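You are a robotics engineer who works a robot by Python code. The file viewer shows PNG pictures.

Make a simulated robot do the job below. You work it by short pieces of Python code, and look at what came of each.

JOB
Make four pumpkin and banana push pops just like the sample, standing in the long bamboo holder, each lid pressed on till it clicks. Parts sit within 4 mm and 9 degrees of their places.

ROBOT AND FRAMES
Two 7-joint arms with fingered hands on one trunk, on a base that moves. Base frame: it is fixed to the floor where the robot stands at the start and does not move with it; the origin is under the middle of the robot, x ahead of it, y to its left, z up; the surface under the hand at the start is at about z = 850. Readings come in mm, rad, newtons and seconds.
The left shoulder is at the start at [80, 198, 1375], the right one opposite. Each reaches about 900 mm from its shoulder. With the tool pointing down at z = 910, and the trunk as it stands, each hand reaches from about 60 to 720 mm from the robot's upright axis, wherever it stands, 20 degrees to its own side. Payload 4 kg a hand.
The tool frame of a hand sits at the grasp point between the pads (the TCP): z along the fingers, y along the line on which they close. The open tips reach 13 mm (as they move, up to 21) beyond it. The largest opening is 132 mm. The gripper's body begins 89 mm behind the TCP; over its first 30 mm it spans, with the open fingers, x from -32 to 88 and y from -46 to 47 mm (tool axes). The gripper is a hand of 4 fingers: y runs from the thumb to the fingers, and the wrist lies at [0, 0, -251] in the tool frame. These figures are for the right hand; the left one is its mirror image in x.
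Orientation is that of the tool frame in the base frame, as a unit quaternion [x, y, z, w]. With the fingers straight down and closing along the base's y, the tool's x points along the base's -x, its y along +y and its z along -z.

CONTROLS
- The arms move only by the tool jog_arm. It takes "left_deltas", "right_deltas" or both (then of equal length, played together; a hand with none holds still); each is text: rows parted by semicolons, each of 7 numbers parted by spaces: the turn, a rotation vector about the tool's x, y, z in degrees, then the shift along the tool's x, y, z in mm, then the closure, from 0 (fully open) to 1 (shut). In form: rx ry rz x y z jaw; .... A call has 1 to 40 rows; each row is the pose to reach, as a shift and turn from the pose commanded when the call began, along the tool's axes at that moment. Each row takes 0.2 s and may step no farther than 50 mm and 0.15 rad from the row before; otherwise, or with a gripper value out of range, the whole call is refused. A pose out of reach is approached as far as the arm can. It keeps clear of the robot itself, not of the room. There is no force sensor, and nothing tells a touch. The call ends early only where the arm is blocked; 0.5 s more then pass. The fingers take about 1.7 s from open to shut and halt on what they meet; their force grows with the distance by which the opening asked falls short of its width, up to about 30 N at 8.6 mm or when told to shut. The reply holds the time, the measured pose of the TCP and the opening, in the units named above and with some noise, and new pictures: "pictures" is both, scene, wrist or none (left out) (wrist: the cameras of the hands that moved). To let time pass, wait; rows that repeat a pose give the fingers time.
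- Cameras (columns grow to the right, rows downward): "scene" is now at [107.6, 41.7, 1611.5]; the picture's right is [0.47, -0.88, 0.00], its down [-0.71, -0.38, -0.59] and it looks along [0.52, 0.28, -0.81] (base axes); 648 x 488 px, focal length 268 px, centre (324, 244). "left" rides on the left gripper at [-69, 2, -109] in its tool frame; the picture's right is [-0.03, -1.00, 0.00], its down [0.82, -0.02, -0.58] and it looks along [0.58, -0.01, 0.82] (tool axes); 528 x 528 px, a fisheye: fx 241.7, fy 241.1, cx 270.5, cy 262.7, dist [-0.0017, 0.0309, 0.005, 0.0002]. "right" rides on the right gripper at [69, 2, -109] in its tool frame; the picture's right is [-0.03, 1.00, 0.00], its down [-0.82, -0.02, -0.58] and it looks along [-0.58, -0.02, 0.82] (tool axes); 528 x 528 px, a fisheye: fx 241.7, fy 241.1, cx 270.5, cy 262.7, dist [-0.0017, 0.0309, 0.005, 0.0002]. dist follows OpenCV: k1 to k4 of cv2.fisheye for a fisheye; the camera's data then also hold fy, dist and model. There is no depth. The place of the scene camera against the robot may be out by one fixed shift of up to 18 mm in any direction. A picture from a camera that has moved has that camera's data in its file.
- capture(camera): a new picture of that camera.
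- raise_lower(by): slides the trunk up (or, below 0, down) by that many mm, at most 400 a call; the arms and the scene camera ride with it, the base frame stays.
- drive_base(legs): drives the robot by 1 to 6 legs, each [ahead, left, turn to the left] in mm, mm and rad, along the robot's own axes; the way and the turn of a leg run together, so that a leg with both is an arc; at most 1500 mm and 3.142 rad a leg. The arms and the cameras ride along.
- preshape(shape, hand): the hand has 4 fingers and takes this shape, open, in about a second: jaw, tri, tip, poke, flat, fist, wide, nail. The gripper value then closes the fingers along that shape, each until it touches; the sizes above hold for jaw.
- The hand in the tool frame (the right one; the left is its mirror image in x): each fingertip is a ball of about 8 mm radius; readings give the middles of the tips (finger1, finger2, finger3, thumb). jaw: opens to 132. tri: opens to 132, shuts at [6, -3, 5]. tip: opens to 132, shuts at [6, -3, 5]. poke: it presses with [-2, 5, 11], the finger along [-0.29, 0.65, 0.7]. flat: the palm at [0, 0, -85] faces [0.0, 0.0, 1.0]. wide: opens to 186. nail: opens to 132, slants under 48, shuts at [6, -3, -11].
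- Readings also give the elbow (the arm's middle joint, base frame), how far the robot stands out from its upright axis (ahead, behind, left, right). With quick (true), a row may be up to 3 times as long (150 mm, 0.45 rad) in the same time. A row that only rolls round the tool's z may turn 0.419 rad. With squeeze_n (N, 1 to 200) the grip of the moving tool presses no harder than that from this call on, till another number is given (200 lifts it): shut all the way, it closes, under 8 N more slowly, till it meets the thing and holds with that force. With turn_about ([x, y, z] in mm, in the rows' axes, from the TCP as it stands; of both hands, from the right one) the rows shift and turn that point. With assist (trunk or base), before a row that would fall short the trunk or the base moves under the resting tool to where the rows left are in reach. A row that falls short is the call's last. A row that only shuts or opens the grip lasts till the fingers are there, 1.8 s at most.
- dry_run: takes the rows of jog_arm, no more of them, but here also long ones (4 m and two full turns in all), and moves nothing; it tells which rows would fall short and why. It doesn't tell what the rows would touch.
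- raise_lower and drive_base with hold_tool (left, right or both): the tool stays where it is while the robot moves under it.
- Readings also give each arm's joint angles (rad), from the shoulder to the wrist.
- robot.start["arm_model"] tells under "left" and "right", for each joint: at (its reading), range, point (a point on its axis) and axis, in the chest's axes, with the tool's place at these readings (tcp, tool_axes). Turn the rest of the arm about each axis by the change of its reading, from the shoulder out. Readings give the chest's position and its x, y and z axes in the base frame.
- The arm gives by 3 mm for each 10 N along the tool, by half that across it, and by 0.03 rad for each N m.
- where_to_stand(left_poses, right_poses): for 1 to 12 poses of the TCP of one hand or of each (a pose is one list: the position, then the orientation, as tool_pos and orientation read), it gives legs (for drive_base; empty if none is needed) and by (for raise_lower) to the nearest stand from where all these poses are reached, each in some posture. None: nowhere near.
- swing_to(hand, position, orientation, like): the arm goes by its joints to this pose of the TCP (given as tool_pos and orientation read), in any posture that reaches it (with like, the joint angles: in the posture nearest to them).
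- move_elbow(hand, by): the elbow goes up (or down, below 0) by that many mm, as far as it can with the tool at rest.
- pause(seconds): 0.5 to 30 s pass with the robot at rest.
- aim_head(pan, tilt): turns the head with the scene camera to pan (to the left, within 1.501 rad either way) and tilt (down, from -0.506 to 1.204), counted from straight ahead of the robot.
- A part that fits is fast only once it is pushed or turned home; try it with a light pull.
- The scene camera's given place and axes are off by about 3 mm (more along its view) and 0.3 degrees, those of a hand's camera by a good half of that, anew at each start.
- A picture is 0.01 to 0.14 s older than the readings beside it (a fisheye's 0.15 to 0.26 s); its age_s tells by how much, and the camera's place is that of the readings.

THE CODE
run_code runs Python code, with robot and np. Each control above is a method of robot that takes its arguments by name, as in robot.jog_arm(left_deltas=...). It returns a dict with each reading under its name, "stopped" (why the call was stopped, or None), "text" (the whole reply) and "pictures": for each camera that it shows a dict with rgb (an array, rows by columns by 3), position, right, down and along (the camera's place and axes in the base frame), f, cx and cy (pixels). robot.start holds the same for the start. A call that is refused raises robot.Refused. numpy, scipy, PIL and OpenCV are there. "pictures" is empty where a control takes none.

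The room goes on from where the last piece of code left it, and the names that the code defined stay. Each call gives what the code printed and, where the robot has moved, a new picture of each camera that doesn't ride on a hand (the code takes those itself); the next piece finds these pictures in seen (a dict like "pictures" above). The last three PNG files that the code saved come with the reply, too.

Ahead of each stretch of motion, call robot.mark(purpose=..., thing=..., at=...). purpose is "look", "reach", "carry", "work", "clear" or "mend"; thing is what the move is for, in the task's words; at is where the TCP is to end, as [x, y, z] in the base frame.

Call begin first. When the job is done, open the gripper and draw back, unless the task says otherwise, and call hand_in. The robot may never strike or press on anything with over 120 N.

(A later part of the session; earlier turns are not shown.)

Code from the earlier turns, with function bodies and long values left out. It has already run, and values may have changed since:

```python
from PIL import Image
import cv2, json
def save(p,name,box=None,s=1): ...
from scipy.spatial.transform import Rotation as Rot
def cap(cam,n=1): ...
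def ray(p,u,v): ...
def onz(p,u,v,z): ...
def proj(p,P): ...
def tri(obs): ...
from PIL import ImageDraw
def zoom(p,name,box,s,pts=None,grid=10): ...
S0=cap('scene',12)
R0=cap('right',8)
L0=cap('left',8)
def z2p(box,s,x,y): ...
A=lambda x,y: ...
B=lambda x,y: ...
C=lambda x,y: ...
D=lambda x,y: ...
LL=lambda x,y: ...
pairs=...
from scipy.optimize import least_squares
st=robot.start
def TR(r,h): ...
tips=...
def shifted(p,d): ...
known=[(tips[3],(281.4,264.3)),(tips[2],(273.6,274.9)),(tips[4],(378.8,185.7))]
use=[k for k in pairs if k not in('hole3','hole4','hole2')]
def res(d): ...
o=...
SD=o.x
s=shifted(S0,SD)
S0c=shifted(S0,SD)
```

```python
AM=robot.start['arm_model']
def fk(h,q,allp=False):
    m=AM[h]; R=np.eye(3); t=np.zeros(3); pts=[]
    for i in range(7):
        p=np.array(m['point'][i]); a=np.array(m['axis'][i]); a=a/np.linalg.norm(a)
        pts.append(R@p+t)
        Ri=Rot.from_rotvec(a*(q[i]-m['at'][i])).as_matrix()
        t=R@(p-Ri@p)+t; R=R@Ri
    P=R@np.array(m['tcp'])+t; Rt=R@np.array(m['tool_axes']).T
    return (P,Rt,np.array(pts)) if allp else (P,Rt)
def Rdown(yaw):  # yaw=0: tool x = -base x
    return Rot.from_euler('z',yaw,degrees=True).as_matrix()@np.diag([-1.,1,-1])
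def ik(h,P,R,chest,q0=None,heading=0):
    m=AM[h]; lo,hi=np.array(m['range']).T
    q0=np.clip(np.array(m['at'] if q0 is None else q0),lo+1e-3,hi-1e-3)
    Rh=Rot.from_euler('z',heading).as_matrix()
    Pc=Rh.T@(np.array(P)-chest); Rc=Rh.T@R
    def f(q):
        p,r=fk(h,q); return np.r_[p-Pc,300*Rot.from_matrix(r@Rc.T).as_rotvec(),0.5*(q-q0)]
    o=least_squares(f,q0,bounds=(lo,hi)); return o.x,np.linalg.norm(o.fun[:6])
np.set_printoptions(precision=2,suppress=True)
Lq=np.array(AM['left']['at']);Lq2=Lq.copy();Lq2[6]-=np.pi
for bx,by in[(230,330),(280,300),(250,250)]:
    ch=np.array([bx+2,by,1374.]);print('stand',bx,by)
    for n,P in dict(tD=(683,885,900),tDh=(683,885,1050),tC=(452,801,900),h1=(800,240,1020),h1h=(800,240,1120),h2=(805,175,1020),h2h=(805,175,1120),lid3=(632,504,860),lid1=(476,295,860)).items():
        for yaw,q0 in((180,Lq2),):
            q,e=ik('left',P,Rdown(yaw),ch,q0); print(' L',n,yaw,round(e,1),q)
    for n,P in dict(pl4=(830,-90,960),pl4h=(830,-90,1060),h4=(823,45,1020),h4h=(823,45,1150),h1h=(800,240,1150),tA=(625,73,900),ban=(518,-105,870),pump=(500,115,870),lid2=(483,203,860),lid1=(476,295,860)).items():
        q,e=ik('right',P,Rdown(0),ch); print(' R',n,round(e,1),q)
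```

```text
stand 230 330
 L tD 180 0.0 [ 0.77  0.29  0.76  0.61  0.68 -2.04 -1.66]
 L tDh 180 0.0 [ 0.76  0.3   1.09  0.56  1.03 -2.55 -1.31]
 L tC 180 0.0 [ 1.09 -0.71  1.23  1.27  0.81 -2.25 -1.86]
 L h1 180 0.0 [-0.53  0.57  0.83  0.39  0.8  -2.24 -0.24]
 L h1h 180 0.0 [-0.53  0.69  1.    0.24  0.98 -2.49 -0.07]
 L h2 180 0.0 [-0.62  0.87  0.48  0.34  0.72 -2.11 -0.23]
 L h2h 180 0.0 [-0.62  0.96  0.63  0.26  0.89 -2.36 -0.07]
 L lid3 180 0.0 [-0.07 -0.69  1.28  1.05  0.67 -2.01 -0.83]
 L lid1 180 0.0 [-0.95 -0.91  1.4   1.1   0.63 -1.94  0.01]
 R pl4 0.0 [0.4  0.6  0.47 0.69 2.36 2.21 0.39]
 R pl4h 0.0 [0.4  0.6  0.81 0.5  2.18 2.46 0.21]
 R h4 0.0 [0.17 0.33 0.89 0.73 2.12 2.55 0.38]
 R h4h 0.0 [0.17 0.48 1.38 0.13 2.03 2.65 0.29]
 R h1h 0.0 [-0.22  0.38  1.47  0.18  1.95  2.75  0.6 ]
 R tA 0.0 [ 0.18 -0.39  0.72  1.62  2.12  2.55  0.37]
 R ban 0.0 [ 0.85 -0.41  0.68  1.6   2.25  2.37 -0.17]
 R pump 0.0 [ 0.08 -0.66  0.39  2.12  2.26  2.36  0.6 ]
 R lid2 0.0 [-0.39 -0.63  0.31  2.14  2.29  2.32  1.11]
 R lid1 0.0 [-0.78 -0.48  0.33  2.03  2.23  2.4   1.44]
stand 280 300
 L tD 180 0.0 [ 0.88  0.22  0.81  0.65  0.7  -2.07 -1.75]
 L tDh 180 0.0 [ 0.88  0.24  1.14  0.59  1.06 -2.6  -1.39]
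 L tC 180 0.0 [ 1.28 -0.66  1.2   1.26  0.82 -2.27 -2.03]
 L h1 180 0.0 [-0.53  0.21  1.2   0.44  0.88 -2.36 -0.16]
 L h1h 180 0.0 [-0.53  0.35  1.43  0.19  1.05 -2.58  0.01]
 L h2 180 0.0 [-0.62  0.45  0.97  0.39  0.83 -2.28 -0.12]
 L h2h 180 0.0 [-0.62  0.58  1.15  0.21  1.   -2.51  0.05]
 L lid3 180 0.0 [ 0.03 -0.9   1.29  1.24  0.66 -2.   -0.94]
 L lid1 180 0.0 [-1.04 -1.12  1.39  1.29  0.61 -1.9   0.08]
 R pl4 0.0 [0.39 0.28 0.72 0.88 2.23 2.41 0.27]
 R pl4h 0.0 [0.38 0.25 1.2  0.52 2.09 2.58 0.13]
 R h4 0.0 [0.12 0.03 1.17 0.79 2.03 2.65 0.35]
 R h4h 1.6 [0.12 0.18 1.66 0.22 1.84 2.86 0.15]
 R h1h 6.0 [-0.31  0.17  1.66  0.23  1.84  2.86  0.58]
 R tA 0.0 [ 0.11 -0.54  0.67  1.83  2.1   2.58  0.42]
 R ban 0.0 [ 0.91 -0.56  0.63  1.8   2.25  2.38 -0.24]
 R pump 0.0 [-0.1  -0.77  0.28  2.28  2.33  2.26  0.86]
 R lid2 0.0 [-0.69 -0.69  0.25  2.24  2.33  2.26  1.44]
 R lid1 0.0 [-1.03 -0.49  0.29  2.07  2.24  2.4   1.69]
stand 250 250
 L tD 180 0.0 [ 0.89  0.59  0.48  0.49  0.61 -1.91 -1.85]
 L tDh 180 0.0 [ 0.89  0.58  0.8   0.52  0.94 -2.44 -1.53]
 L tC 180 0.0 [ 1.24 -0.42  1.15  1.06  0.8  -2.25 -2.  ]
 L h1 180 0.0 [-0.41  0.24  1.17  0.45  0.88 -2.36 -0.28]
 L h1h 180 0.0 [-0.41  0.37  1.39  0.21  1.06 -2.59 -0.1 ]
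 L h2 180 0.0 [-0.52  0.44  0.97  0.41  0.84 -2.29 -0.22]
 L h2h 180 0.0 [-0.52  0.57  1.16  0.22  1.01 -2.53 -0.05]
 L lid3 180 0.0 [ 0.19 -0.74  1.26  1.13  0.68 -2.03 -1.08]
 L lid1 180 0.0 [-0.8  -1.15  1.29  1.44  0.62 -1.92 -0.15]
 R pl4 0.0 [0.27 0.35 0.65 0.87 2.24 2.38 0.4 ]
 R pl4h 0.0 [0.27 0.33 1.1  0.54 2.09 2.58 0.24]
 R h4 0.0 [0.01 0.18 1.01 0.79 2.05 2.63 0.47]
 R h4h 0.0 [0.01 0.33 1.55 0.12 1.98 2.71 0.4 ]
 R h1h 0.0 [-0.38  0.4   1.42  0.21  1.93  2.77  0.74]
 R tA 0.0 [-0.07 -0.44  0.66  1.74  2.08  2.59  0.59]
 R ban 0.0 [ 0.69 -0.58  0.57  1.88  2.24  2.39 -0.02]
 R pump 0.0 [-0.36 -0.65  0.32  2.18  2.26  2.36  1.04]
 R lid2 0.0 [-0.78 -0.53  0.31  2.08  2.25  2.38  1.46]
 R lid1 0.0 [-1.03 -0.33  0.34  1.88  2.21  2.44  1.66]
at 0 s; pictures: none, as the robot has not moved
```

```python
from scipy.spatial.transform import Slerp
CMD={h:TR(robot.start,h) for h in('left','right')}; CL={'left':0.,'right':0.}
CMD['left']=(CMD['left'][0],Rdown(0));CMD['right']=(CMD['right'][0],Rdown(0))
def clo(op): return float(np.clip(1-op/132.,0,1))
def plan(h,wps,v=40,blend=25,wmax=7.5,acc=14,vend=None,n=None):
    """wps: (pos,R or None,closure or None); returns list of (P,R,c)"""
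    P=[CMD[h][0]];R=[CMD[h][1]];c=[CL[h]]
    for w in wps:
        P.append(np.array(w[0],float)); R.append(R[-1] if len(w)<2 or w[1] is None else w[1]); c.append(c[-1] if len(w)<3 or w[2] is None else w[2])
    P=np.array(P); rot=Rot.from_matrix(np.array(R)); sl=Slerp(np.arange(len(P)),rot)
    L=np.linalg.norm(np.diff(P,axis=0),axis=1)
    T=np.linspace(0,len(P)-1,400*(len(P)-1)+1)
    lin=lambda t:np.stack([np.interp(t,np.arange(len(P)),P[:,k]) for k in range(3)],-1)
    X=lin(T)
    for i in range(1,len(P)-1):
        b=blend[i-1] if hasattr(blend,'__len__') else blend
        a0=min(b/max(L[i-1],1e-6),.5);a1=min(b/max(L[i],1e-6),.5)
        if b<=0: continue
        m=(T>i-a0)&(T<i+a1); u=np.where(T[m]<i,.5*(T[m]-(i-a0))/a0,.5+.5*(T[m]-i)/a1)[:,None]
        X[m]=(1-u)**2*lin(i-a0)+2*u*(1-u)*P[i]+u**2*lin(i+a1)
    Rs=sl(T); cs=np.interp(T,np.arange(len(P)),c)
    seg=np.minimum(T[1:]-1e-9,len(P)-1.001).astype(int)
    vv=np.array(v,float)[seg] if hasattr(v,'__len__') else np.full(len(seg),float(v))
    dx=np.linalg.norm(np.diff(X,axis=0),axis=1); da=np.degrees((Rs[:-1].inv()*Rs[1:]).magnitude())
    ds=np.maximum(np.maximum(dx,da*40/wmax),np.maximum(np.abs(np.diff(cs))*300,1e-6))
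    vl=np.minimum(vv*ds/np.maximum(dx,1e-9),45.); vl=np.minimum(vl,40*ds/np.maximum(da*40/wmax,1e-9))
    vn=np.r_[0,np.minimum(vl[:-1],vl[1:]),0]
    for i in range(len(ds)): vn[i+1]=min(vn[i+1],np.sqrt(vn[i]**2+2*acc*ds[i]))
    for i in range(len(ds)-1,-1,-1): vn[i]=min(vn[i],np.sqrt(vn[i+1]**2+2*acc*ds[i]))
    tt=np.r_[0,np.cumsum(2*ds/np.maximum(vn[:-1]+vn[1:],1e-9))]
    N=max(int(np.ceil(tt[-1])),1,n or 1); ts=np.linspace(0,tt[-1],N+1)[1:]
    Ti=np.clip(np.interp(ts,tt,T),0,T[-1])
    return [(np.array([np.interp(t,T,X[:,k]) for k in range(3)]),sl(t).as_matrix(),float(np.interp(t,T,cs))) for t in Ti]
def rows(h,tr):
    P0,R0_=CMD[h]
    return '; '.join(' '.join('%.3f'%x for x in [*np.degrees(Rot.from_matrix(R0_.T@R).as_rotvec()),*(R0_.T@(P-P0)),c]) for P,R,c in tr)
LAST={}
def yawtilt(R):
    M=R@np.diag([-1.,1,-1]); return np.round(Rot.from_matrix(M).as_euler('ZYX',degrees=True),2)
def run(trs,dry=False,quiet=False,**kw):
    N=max(len(t) for t in trs.values())
    trs={h:t+[t[-1]]*(N-len(t)) for h,t in trs.items()}
    if dry:
        r=robot.dry_run(**{h+'_deltas':rows(h,t[:40]) for h,t in trs.items()}); print(N,'rows',r['text']); return r
    for i in range(0,N,40):
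        r=robot.jog_arm(**{h+'_deltas':rows(h,t[i:i+40]) for h,t in trs.items()},**kw)
        for h,t in trs.items():
            e=t[i:i+40][-1]; CMD[h]=(e[0],e[1]); CL[h]=e[2]
        LAST.update(r)
        if r['stopped']:
            print('STOPPED',r['stopped']); print(r['text']); raise RuntimeError('stopped')
    if not quiet:
        for h in trs:
            P,R=TR(r,h); print(h,N,'rows t',r['time_s'],'pos',P,'err',P-CMD[h][0],'ypr',yawtilt(R),'open',r[h+'_opening'],'q',r[h+'_joint angles'])
    return r
tl=plan('left',[((300,460,1015),Rdown(-70),clo(110)),((202,545,1040),Rdown(-140),clo(80))],blend=60)
tr_=plan('right',[((375,-177,1050),Rdown(0),clo(80))],n=len(tl))
run({'left':tl,'right':tr_},dry=True)
q=robot.capture(camera='right'); print(q.keys())
```

```text
22 rows right hand would fall short: row 12, 13, 14, 15, 16, 17, 18, 19, 20, 21, 22 (row 12: joint 3, 6 at its end (1 is at the shoulder); short by 5.0 mm and 0.0 rad; the last pose is in reach with the trunk moved by 50.0 mm; with assist the robot looks for a place from which the rows are in reach)
left fingertips at the last pose, as now bent (base frame): [[233.0, 476.0, 1036.0], [261.0, 499.0, 1036.0], [166.0, 612.0, 1036.0], [138.0, 589.0, 1036.0]]
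right fingertips at the last pose, as now bent (base frame): [[355.0, -105.0, 1045.0], [391.0, -105.0, 1045.0], [391.0, -253.0, 1045.0], [355.0, -253.0, 1045.0]]
dict_keys(['stopped', 'text', 'taken', 'pictures'])
at 0 s; pictures: scene
```

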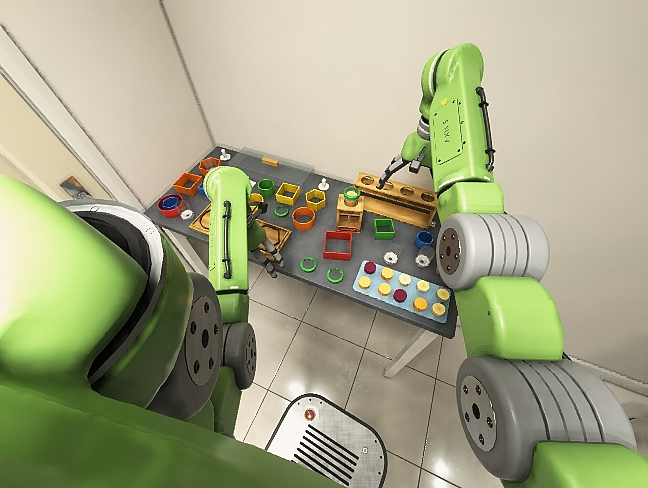

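```python
ch=np.array([0,0,1374.])
for r_ in (150,200,250,300,350,400,450,500,550,600):
    ok=[]
    for z in range(790,1260,20):
        q,e=ik('right',(76.5+r_,-199,z),Rdown(0),ch)
        if e<0.3: ok.append(z)
    print(r_,ok[0] if ok else None,ok[-1] if ok else None)
```

```text
150 790 990
200 790 990
250 790 1030
300 790 1030
350 790 1030
400 790 1050
450 790 1110
500 790 1190
550 790 1230
600 890 1250
at 0 s; pictures: none, as the robot has not moved
```

```python
def sync(r,yaws=None):
    for h in('left','right'):
        P,R=TR(r,h); CMD[h]=(P,Rdown(yawtilt(R)[0]))
    LAST.update(r)
robot.mark(purpose='reach',thing='push pop tubes',at=[625,73,1040])
r=robot.raise_lower(by=45); print(r['text'])
for h in CMD: CMD[h]=(CMD[h][0]+[0,0,45],CMD[h][1])
tl=plan('left',[((300,460,1040),Rdown(-70),clo(110)),((212,541,1045),Rdown(-140),clo(80))],blend=60)
tr_=plan('right',[((500,-40,1090),Rdown(0),clo(105)),((385,-187,1045),Rdown(0),clo(80))],blend=80,n=len(tl))
d=run({'left':tl,'right':tr_},dry=True)
```

```text
time_s: 1.2
left_tool_pos: [362.4, 391.5, 1031.2]
left_orientation: [0.0, 1.0, -0.001, 0.0]
left_opening: 132.0
left_shape: jaw
left_fingertips: [[-17.9, 74.2, 5.0], [17.9, 74.1, 5.3], [18.4, -74.5, 5.2], [-17.9, -74.0, 5.0]]
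left_joint angles: [0.602, -0.714, 1.583, 1.066, 0.993, -2.512, 1.962]
left_elbow: [111.8, 222.2, 1208.4]
right_tool_pos: [631.6, 81.6, 1193.4]
right_orientation: [0.0, 1.0, -0.001, -0.001]
right_opening: 131.9
right_shape: jaw
right_fingertips: [[17.4, 73.6, 5.3], [-17.8, 73.3, 5.1], [-18.2, -73.4, 5.3], [18.6, -74.1, 5.0]]
right_joint angles: [-0.468, 1.08, 0.433, 0.443, 2.108, 2.562, 1.005]
right_elbow: [364.0, -55.5, 1365.0]
trunk travel left (down, up): [-829.0, 11.0]
robot x, y, heading: [2.0, 1.8, 0.0]
stands out: [690.0, 275.0, 475.0, 287.0]
chest position: [3.8, 2.4, 1416.0]
chest axes: [[1.0, 0.0, -0.0027], [0.0, 1.0, -0.0014], [0.0027, 0.0014, 1.0]]
head pan, tilt: [0.494, 0.942]
22 rows every row is in reach
left fingertips at the last pose, as now bent (base frame): [[243.0, 472.0, 1041.0], [271.0, 495.0, 1041.0], [176.0, 608.0, 1041.0], [148.0, 585.0, 1041.0]]
right fingertips at the last pose, as now bent (base frame): [[365.0, -115.0, 1040.0], [401.0, -115.0, 1040.0], [401.0, -263.0, 1040.0], [365.0, -263.0, 1040.0]]
at 1 s; pictures: scene
```

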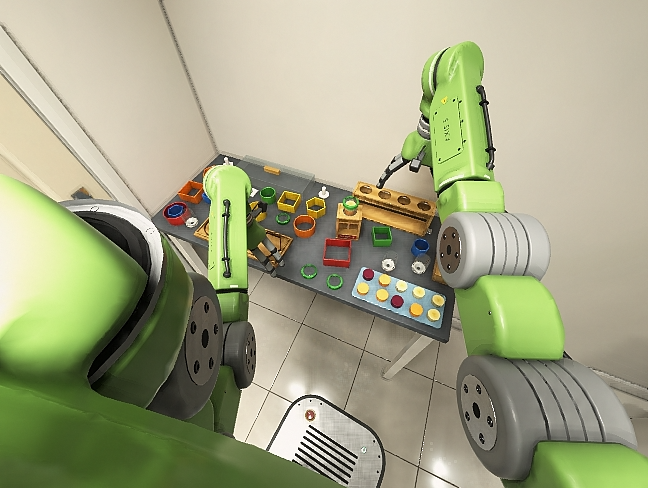

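```python
R1=cap('right',6)
r=run({'left':tl,'right':tr_})
S1=shifted(cap('scene',8),SD); R2=cap('right',6)
zoom(S1,'a.png',(140,135,340,260),7)
zoom(S1,'b.png',(320,165,470,290),8)
save(R2,'c.png',s=2)
print(r['text'])
```

```text
left 22 rows t 6.8 pos [ 208.9  539.9 1045.1] err [-3.1 -1.1  0.1] ypr [-139.87    0.15   -0.07] open 79.8 q [1.211, -0.445, 1.318, 1.196, 1.316, -2.88, -0.77]
right 22 rows t 6.8 pos [ 382.7 -188.3 1045. ] err [-2.3 -1.3  0. ] ypr [-0.    0.11 -0.11] open 80.4 q [-0.028, -0.887, 1.611, 1.26, 2.056, 2.625, 0.513]
time_s: 6.8
left_tool_pos: [208.9, 539.9, 1045.1]
left_orientation: [0.939, 0.343, 0.001, -0.001]
left_opening: 79.8
left_shape: jaw
left_fingertips: [[-17.5, 47.5, 5.3], [19.2, 49.0, 6.2], [18.2, -47.9, 5.8], [-18.4, -47.6, 4.4]]
left_joint angles: [1.211, -0.445, 1.318, 1.196, 1.316, -2.88, -0.77]
left_elbow: [108.4, 271.4, 1182.2]
right_tool_pos: [382.7, -188.3, 1045.0]
right_orientation: [0.0, 1.0, -0.001, -0.001]
right_opening: 80.4
right_shape: jaw
right_fingertips: [[17.9, 47.6, 5.5], [-18.1, 48.5, 5.8], [-17.5, -47.4, 4.8], [18.8, -47.8, 5.1]]
right_joint angles: [-0.028, -0.887, 1.611, 1.26, 2.056, 2.625, 0.513]
right_elbow: [87.6, -194.6, 1208.1]
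left joints allow a turn about the tool's z of: [2.094, -4.014]
right joints allow a turn about the tool's z of: [2.618, -3.491]
trunk travel left (down, up): [-829.0, 11.0]
robot x, y, heading: [2.0, 1.8, 0.0]
stands out: [443.0, 275.0, 614.0, 275.0]
chest position: [1.2, -0.1, 1416.3]
chest axes: [[1.0, 0.0, -0.0008], [0.0, 1.0, -0.0007], [0.0008, 0.0007, 1.0]]
head pan, tilt: [0.494, 0.942]
at 7 s; pictures: scene, a.png, b.png, c.png
```

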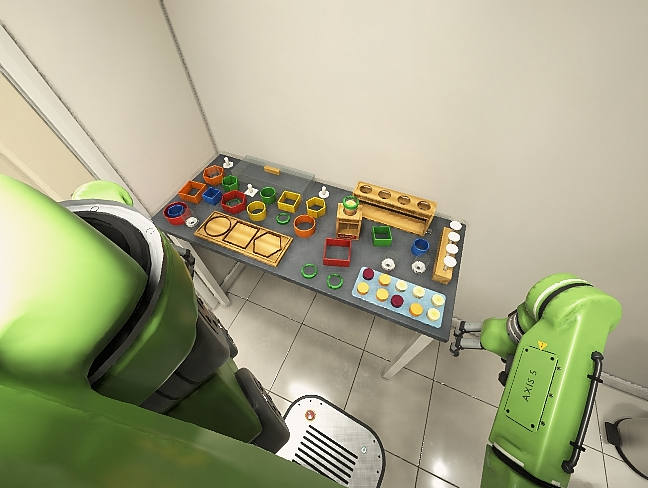

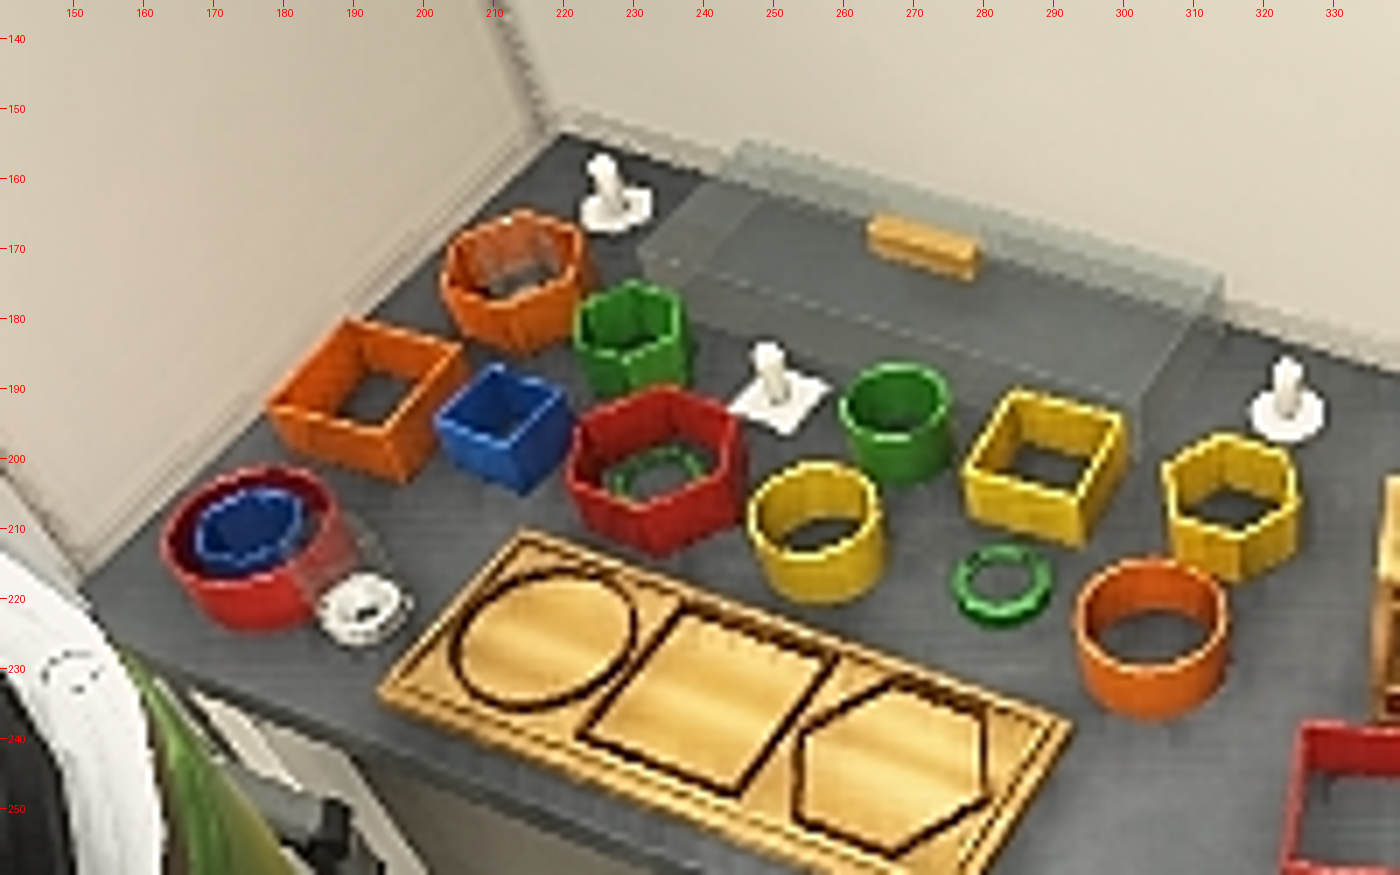

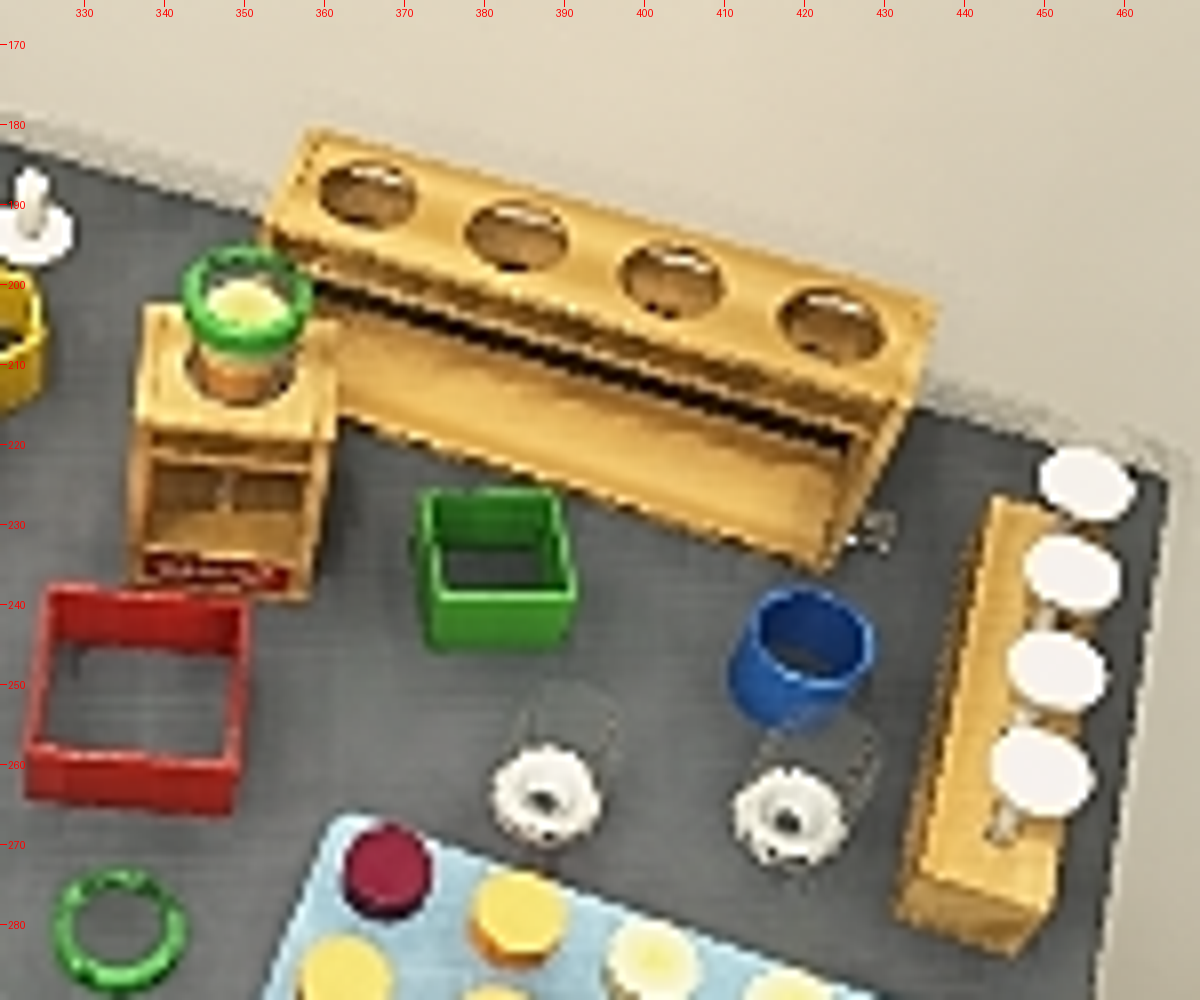

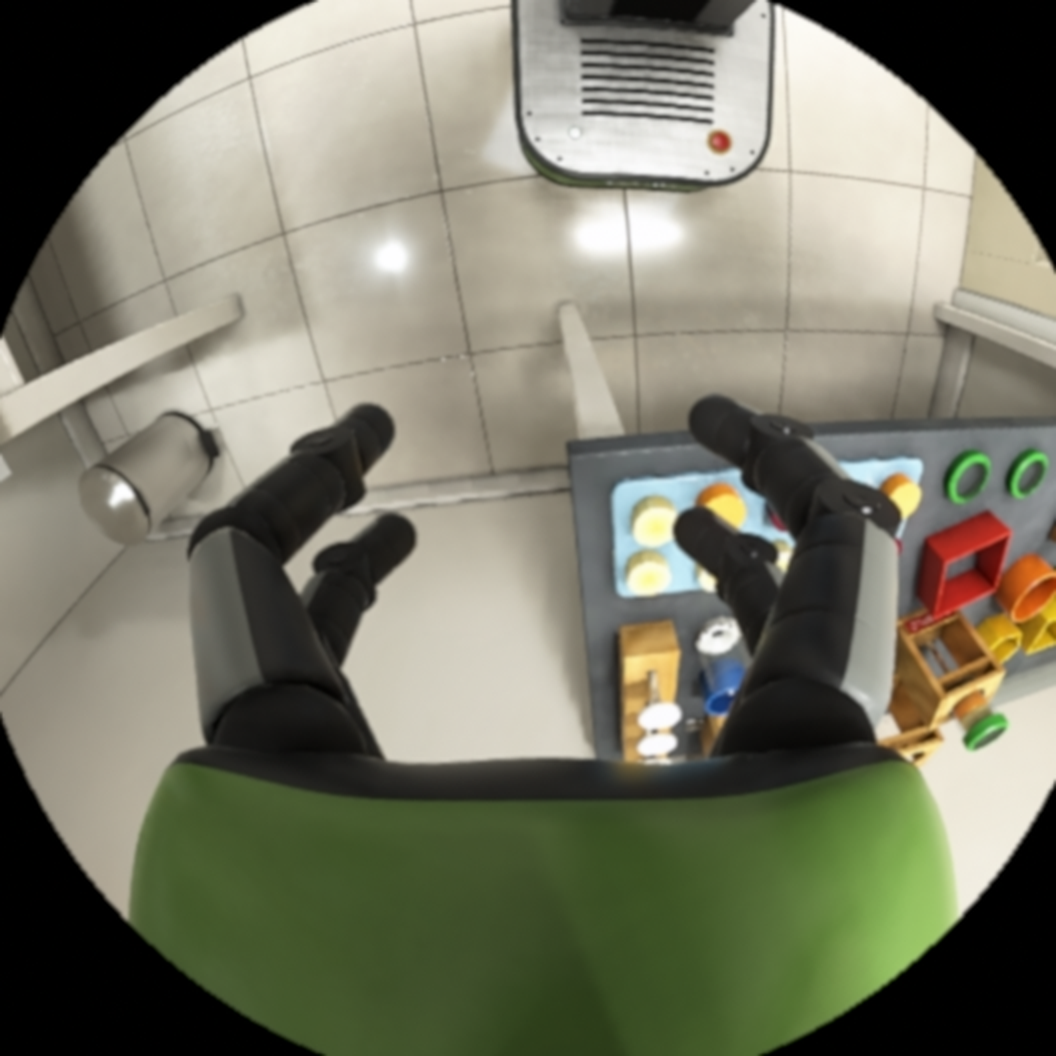

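```python
L2=cap('left',4)
robot.mark(purpose='reach',thing='push pop tubes',at=[623,72,1045])
r=robot.drive_base(legs=[[240,260,0]]); print(r['text']); sync(r)
S2=shifted(cap('scene',10),SD); R3=cap('right',6); L3=cap('left',6)
save(R3,'b.png',s=2); save(L3,'c.png',s=2); save(S2,'a.png',(130,110,560,400),3.2)
```

```text
time_s: 9.7
left_tool_pos: [450.0, 799.7, 1044.9]
left_orientation: [0.939, 0.344, 0.0, 0.0]
left_opening: 79.8
left_shape: jaw
left_fingertips: [[-17.5, 47.5, 5.3], [19.2, 49.0, 6.2], [18.2, -47.9, 5.8], [-18.4, -47.6, 4.4]]
left_joint angles: [1.211, -0.447, 1.321, 1.192, 1.316, -2.88, -0.77]
left_elbow: [346.9, 531.9, 1184.3]
right_tool_pos: [625.4, 70.6, 1045.8]
right_orientation: [-0.001, 1.0, -0.002, -0.002]
right_opening: 80.5
right_shape: jaw
right_fingertips: [[17.9, 47.6, 5.5], [-18.1, 48.5, 5.8], [-17.5, -47.4, 4.8], [18.8, -47.8, 5.1]]
right_joint angles: [-0.024, -0.887, 1.611, 1.258, 2.056, 2.625, 0.511]
right_elbow: [327.3, 61.0, 1209.5]
trunk travel left (down, up): [-825.0, 15.0]
robot x, y, heading: [241.9, 263.0, -0.001]
stands out: [444.0, 275.0, 615.0, 275.0]
chest position: [243.7, 260.3, 1416.3]
chest axes: [[1.0, 0.0019, -0.0017], [-0.0019, 1.0, -0.0018], [0.0017, 0.0018, 1.0]]
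head pan, tilt: [0.494, 0.942]
at 10 s; pictures: scene, b.png, c.png, a.png
```

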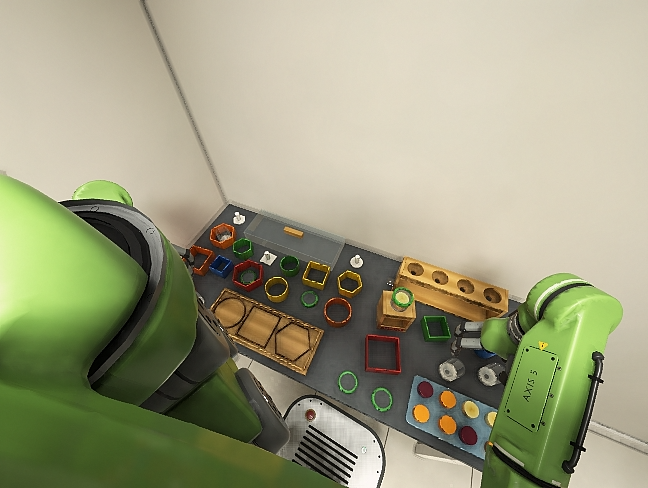

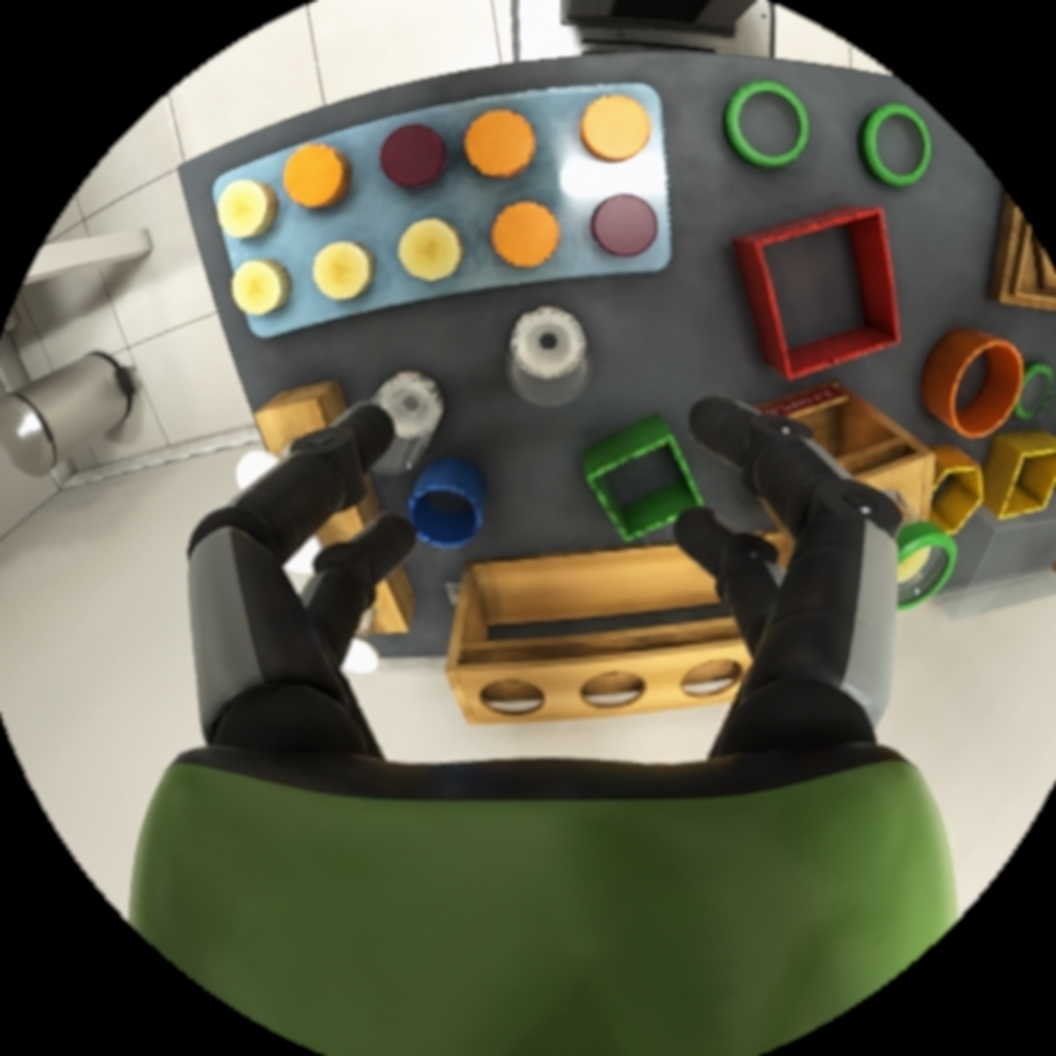

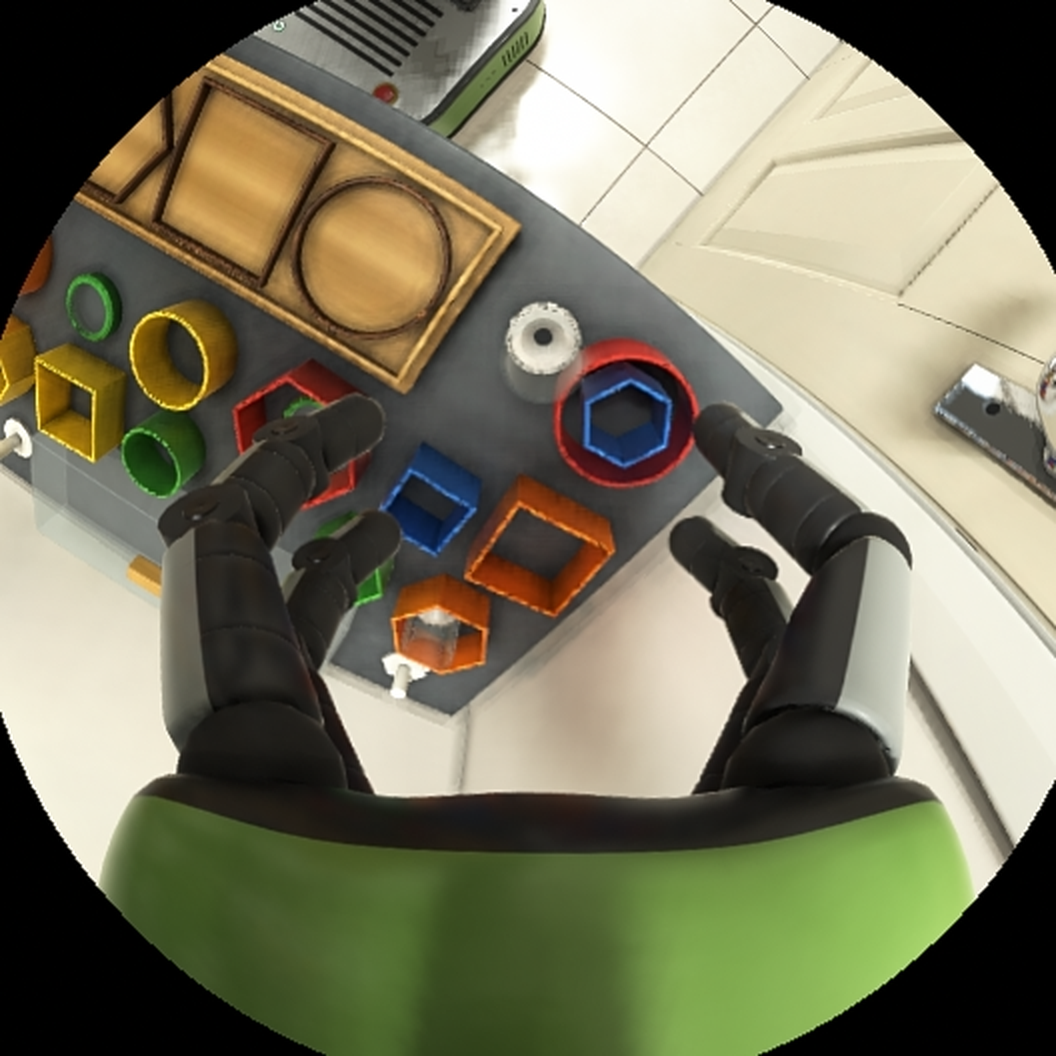

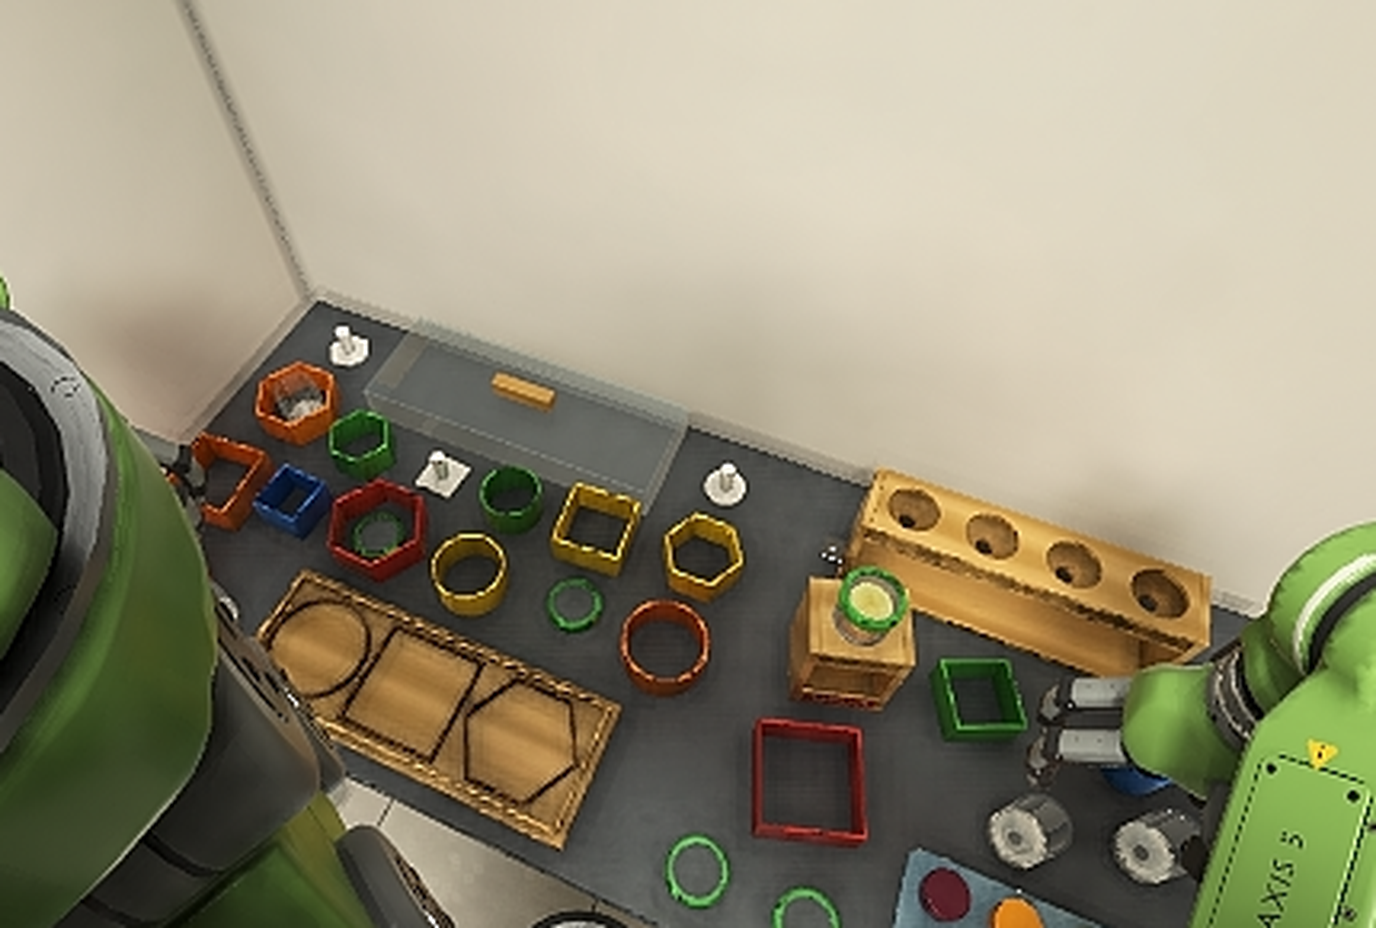

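```python
from scipy.ndimage import map_coordinates, gaussian_filter
def rect(p,c,half,z,s=5,circles=(),grid=10,gain=None):
    hx,hy=(half,half) if np.isscalar(half) else half
    W=int(2*hy*s);H=int(2*hx*s)
    ys=c[1]+hy-(np.arange(W)+.5)/s; xs=c[0]+hx-(np.arange(H)+.5)/s
    X,Y=np.meshgrid(xs,ys,indexing='ij'); uv=proj(p,np.stack([X,Y,np.full_like(X,z)],-1)).astype(np.float32)
    a=cv2.remap(p['rgb'],uv[...,0],uv[...,1],cv2.INTER_CUBIC)
    if gain: a=np.clip((a.astype(float)-gain[0])*255/(gain[1]-gain[0]),0,255).astype(np.uint8)
    im=Image.fromarray(a); d=ImageDraw.Draw(im)
    f=lambda x,y:((c[1]+hy-y)*s,(c[0]+hx-x)*s)
    for y in range(int(np.ceil((c[1]-hy)/grid))*grid,int(c[1]+hy),grid):
        u=f(0,y)[0]; d.line([u,0,u,5],fill='red'); d.text((u-8,6),str(y),fill='red')
    for x in range(int(np.ceil((c[0]-hx)/grid))*grid,int(c[0]+hx),grid):
        v=f(x,0)[1]; d.line([0,v,5,v],fill='red'); d.text((7,v-5),str(x),fill='red')
    for (x,y,zz,r_) in circles:
        t=np.linspace(0,2*np.pi,48,endpoint=False); P=np.stack([x+r_*np.cos(t),y+r_*np.sin(t),np.full_like(t,zz)],-1)
        Q=p['position']+(P-p['position'])*((z-p['position'][2])/(zz-p['position'][2]))
        for q in Q:
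            u,v=f(q[0],q[1]); d.ellipse([u-1,v-1,u+1,v+1],fill='magenta')
    return im
def sheet(ims,name,cols=2):
    w=max(i.width for i in ims);h=max(i.height for i in ims);n=len(ims)
    o=Image.new('RGB',(w*min(cols,n),h*((n+cols-1)//cols)))
    for k,i in enumerate(ims): o.paste(i,((k%cols)*w,(k//cols)*h))
    o.save(name)
sheet([rect(p,(812,143),(50,145),980,4.5) for p in (S1,S2,R0,R3)],'a.png',1)
sheet([rect(p,(625,73),45,856,6) for p in (S2,R0,R3,S1)]+[rect(p,(452,801),45,856,6) for p in (L3,S1)],'b.png',3)
zoom(R2,'c.png',(430,290,520,390),10)
```

```text
at 10 s; pictures: a.png, b.png, c.png
```

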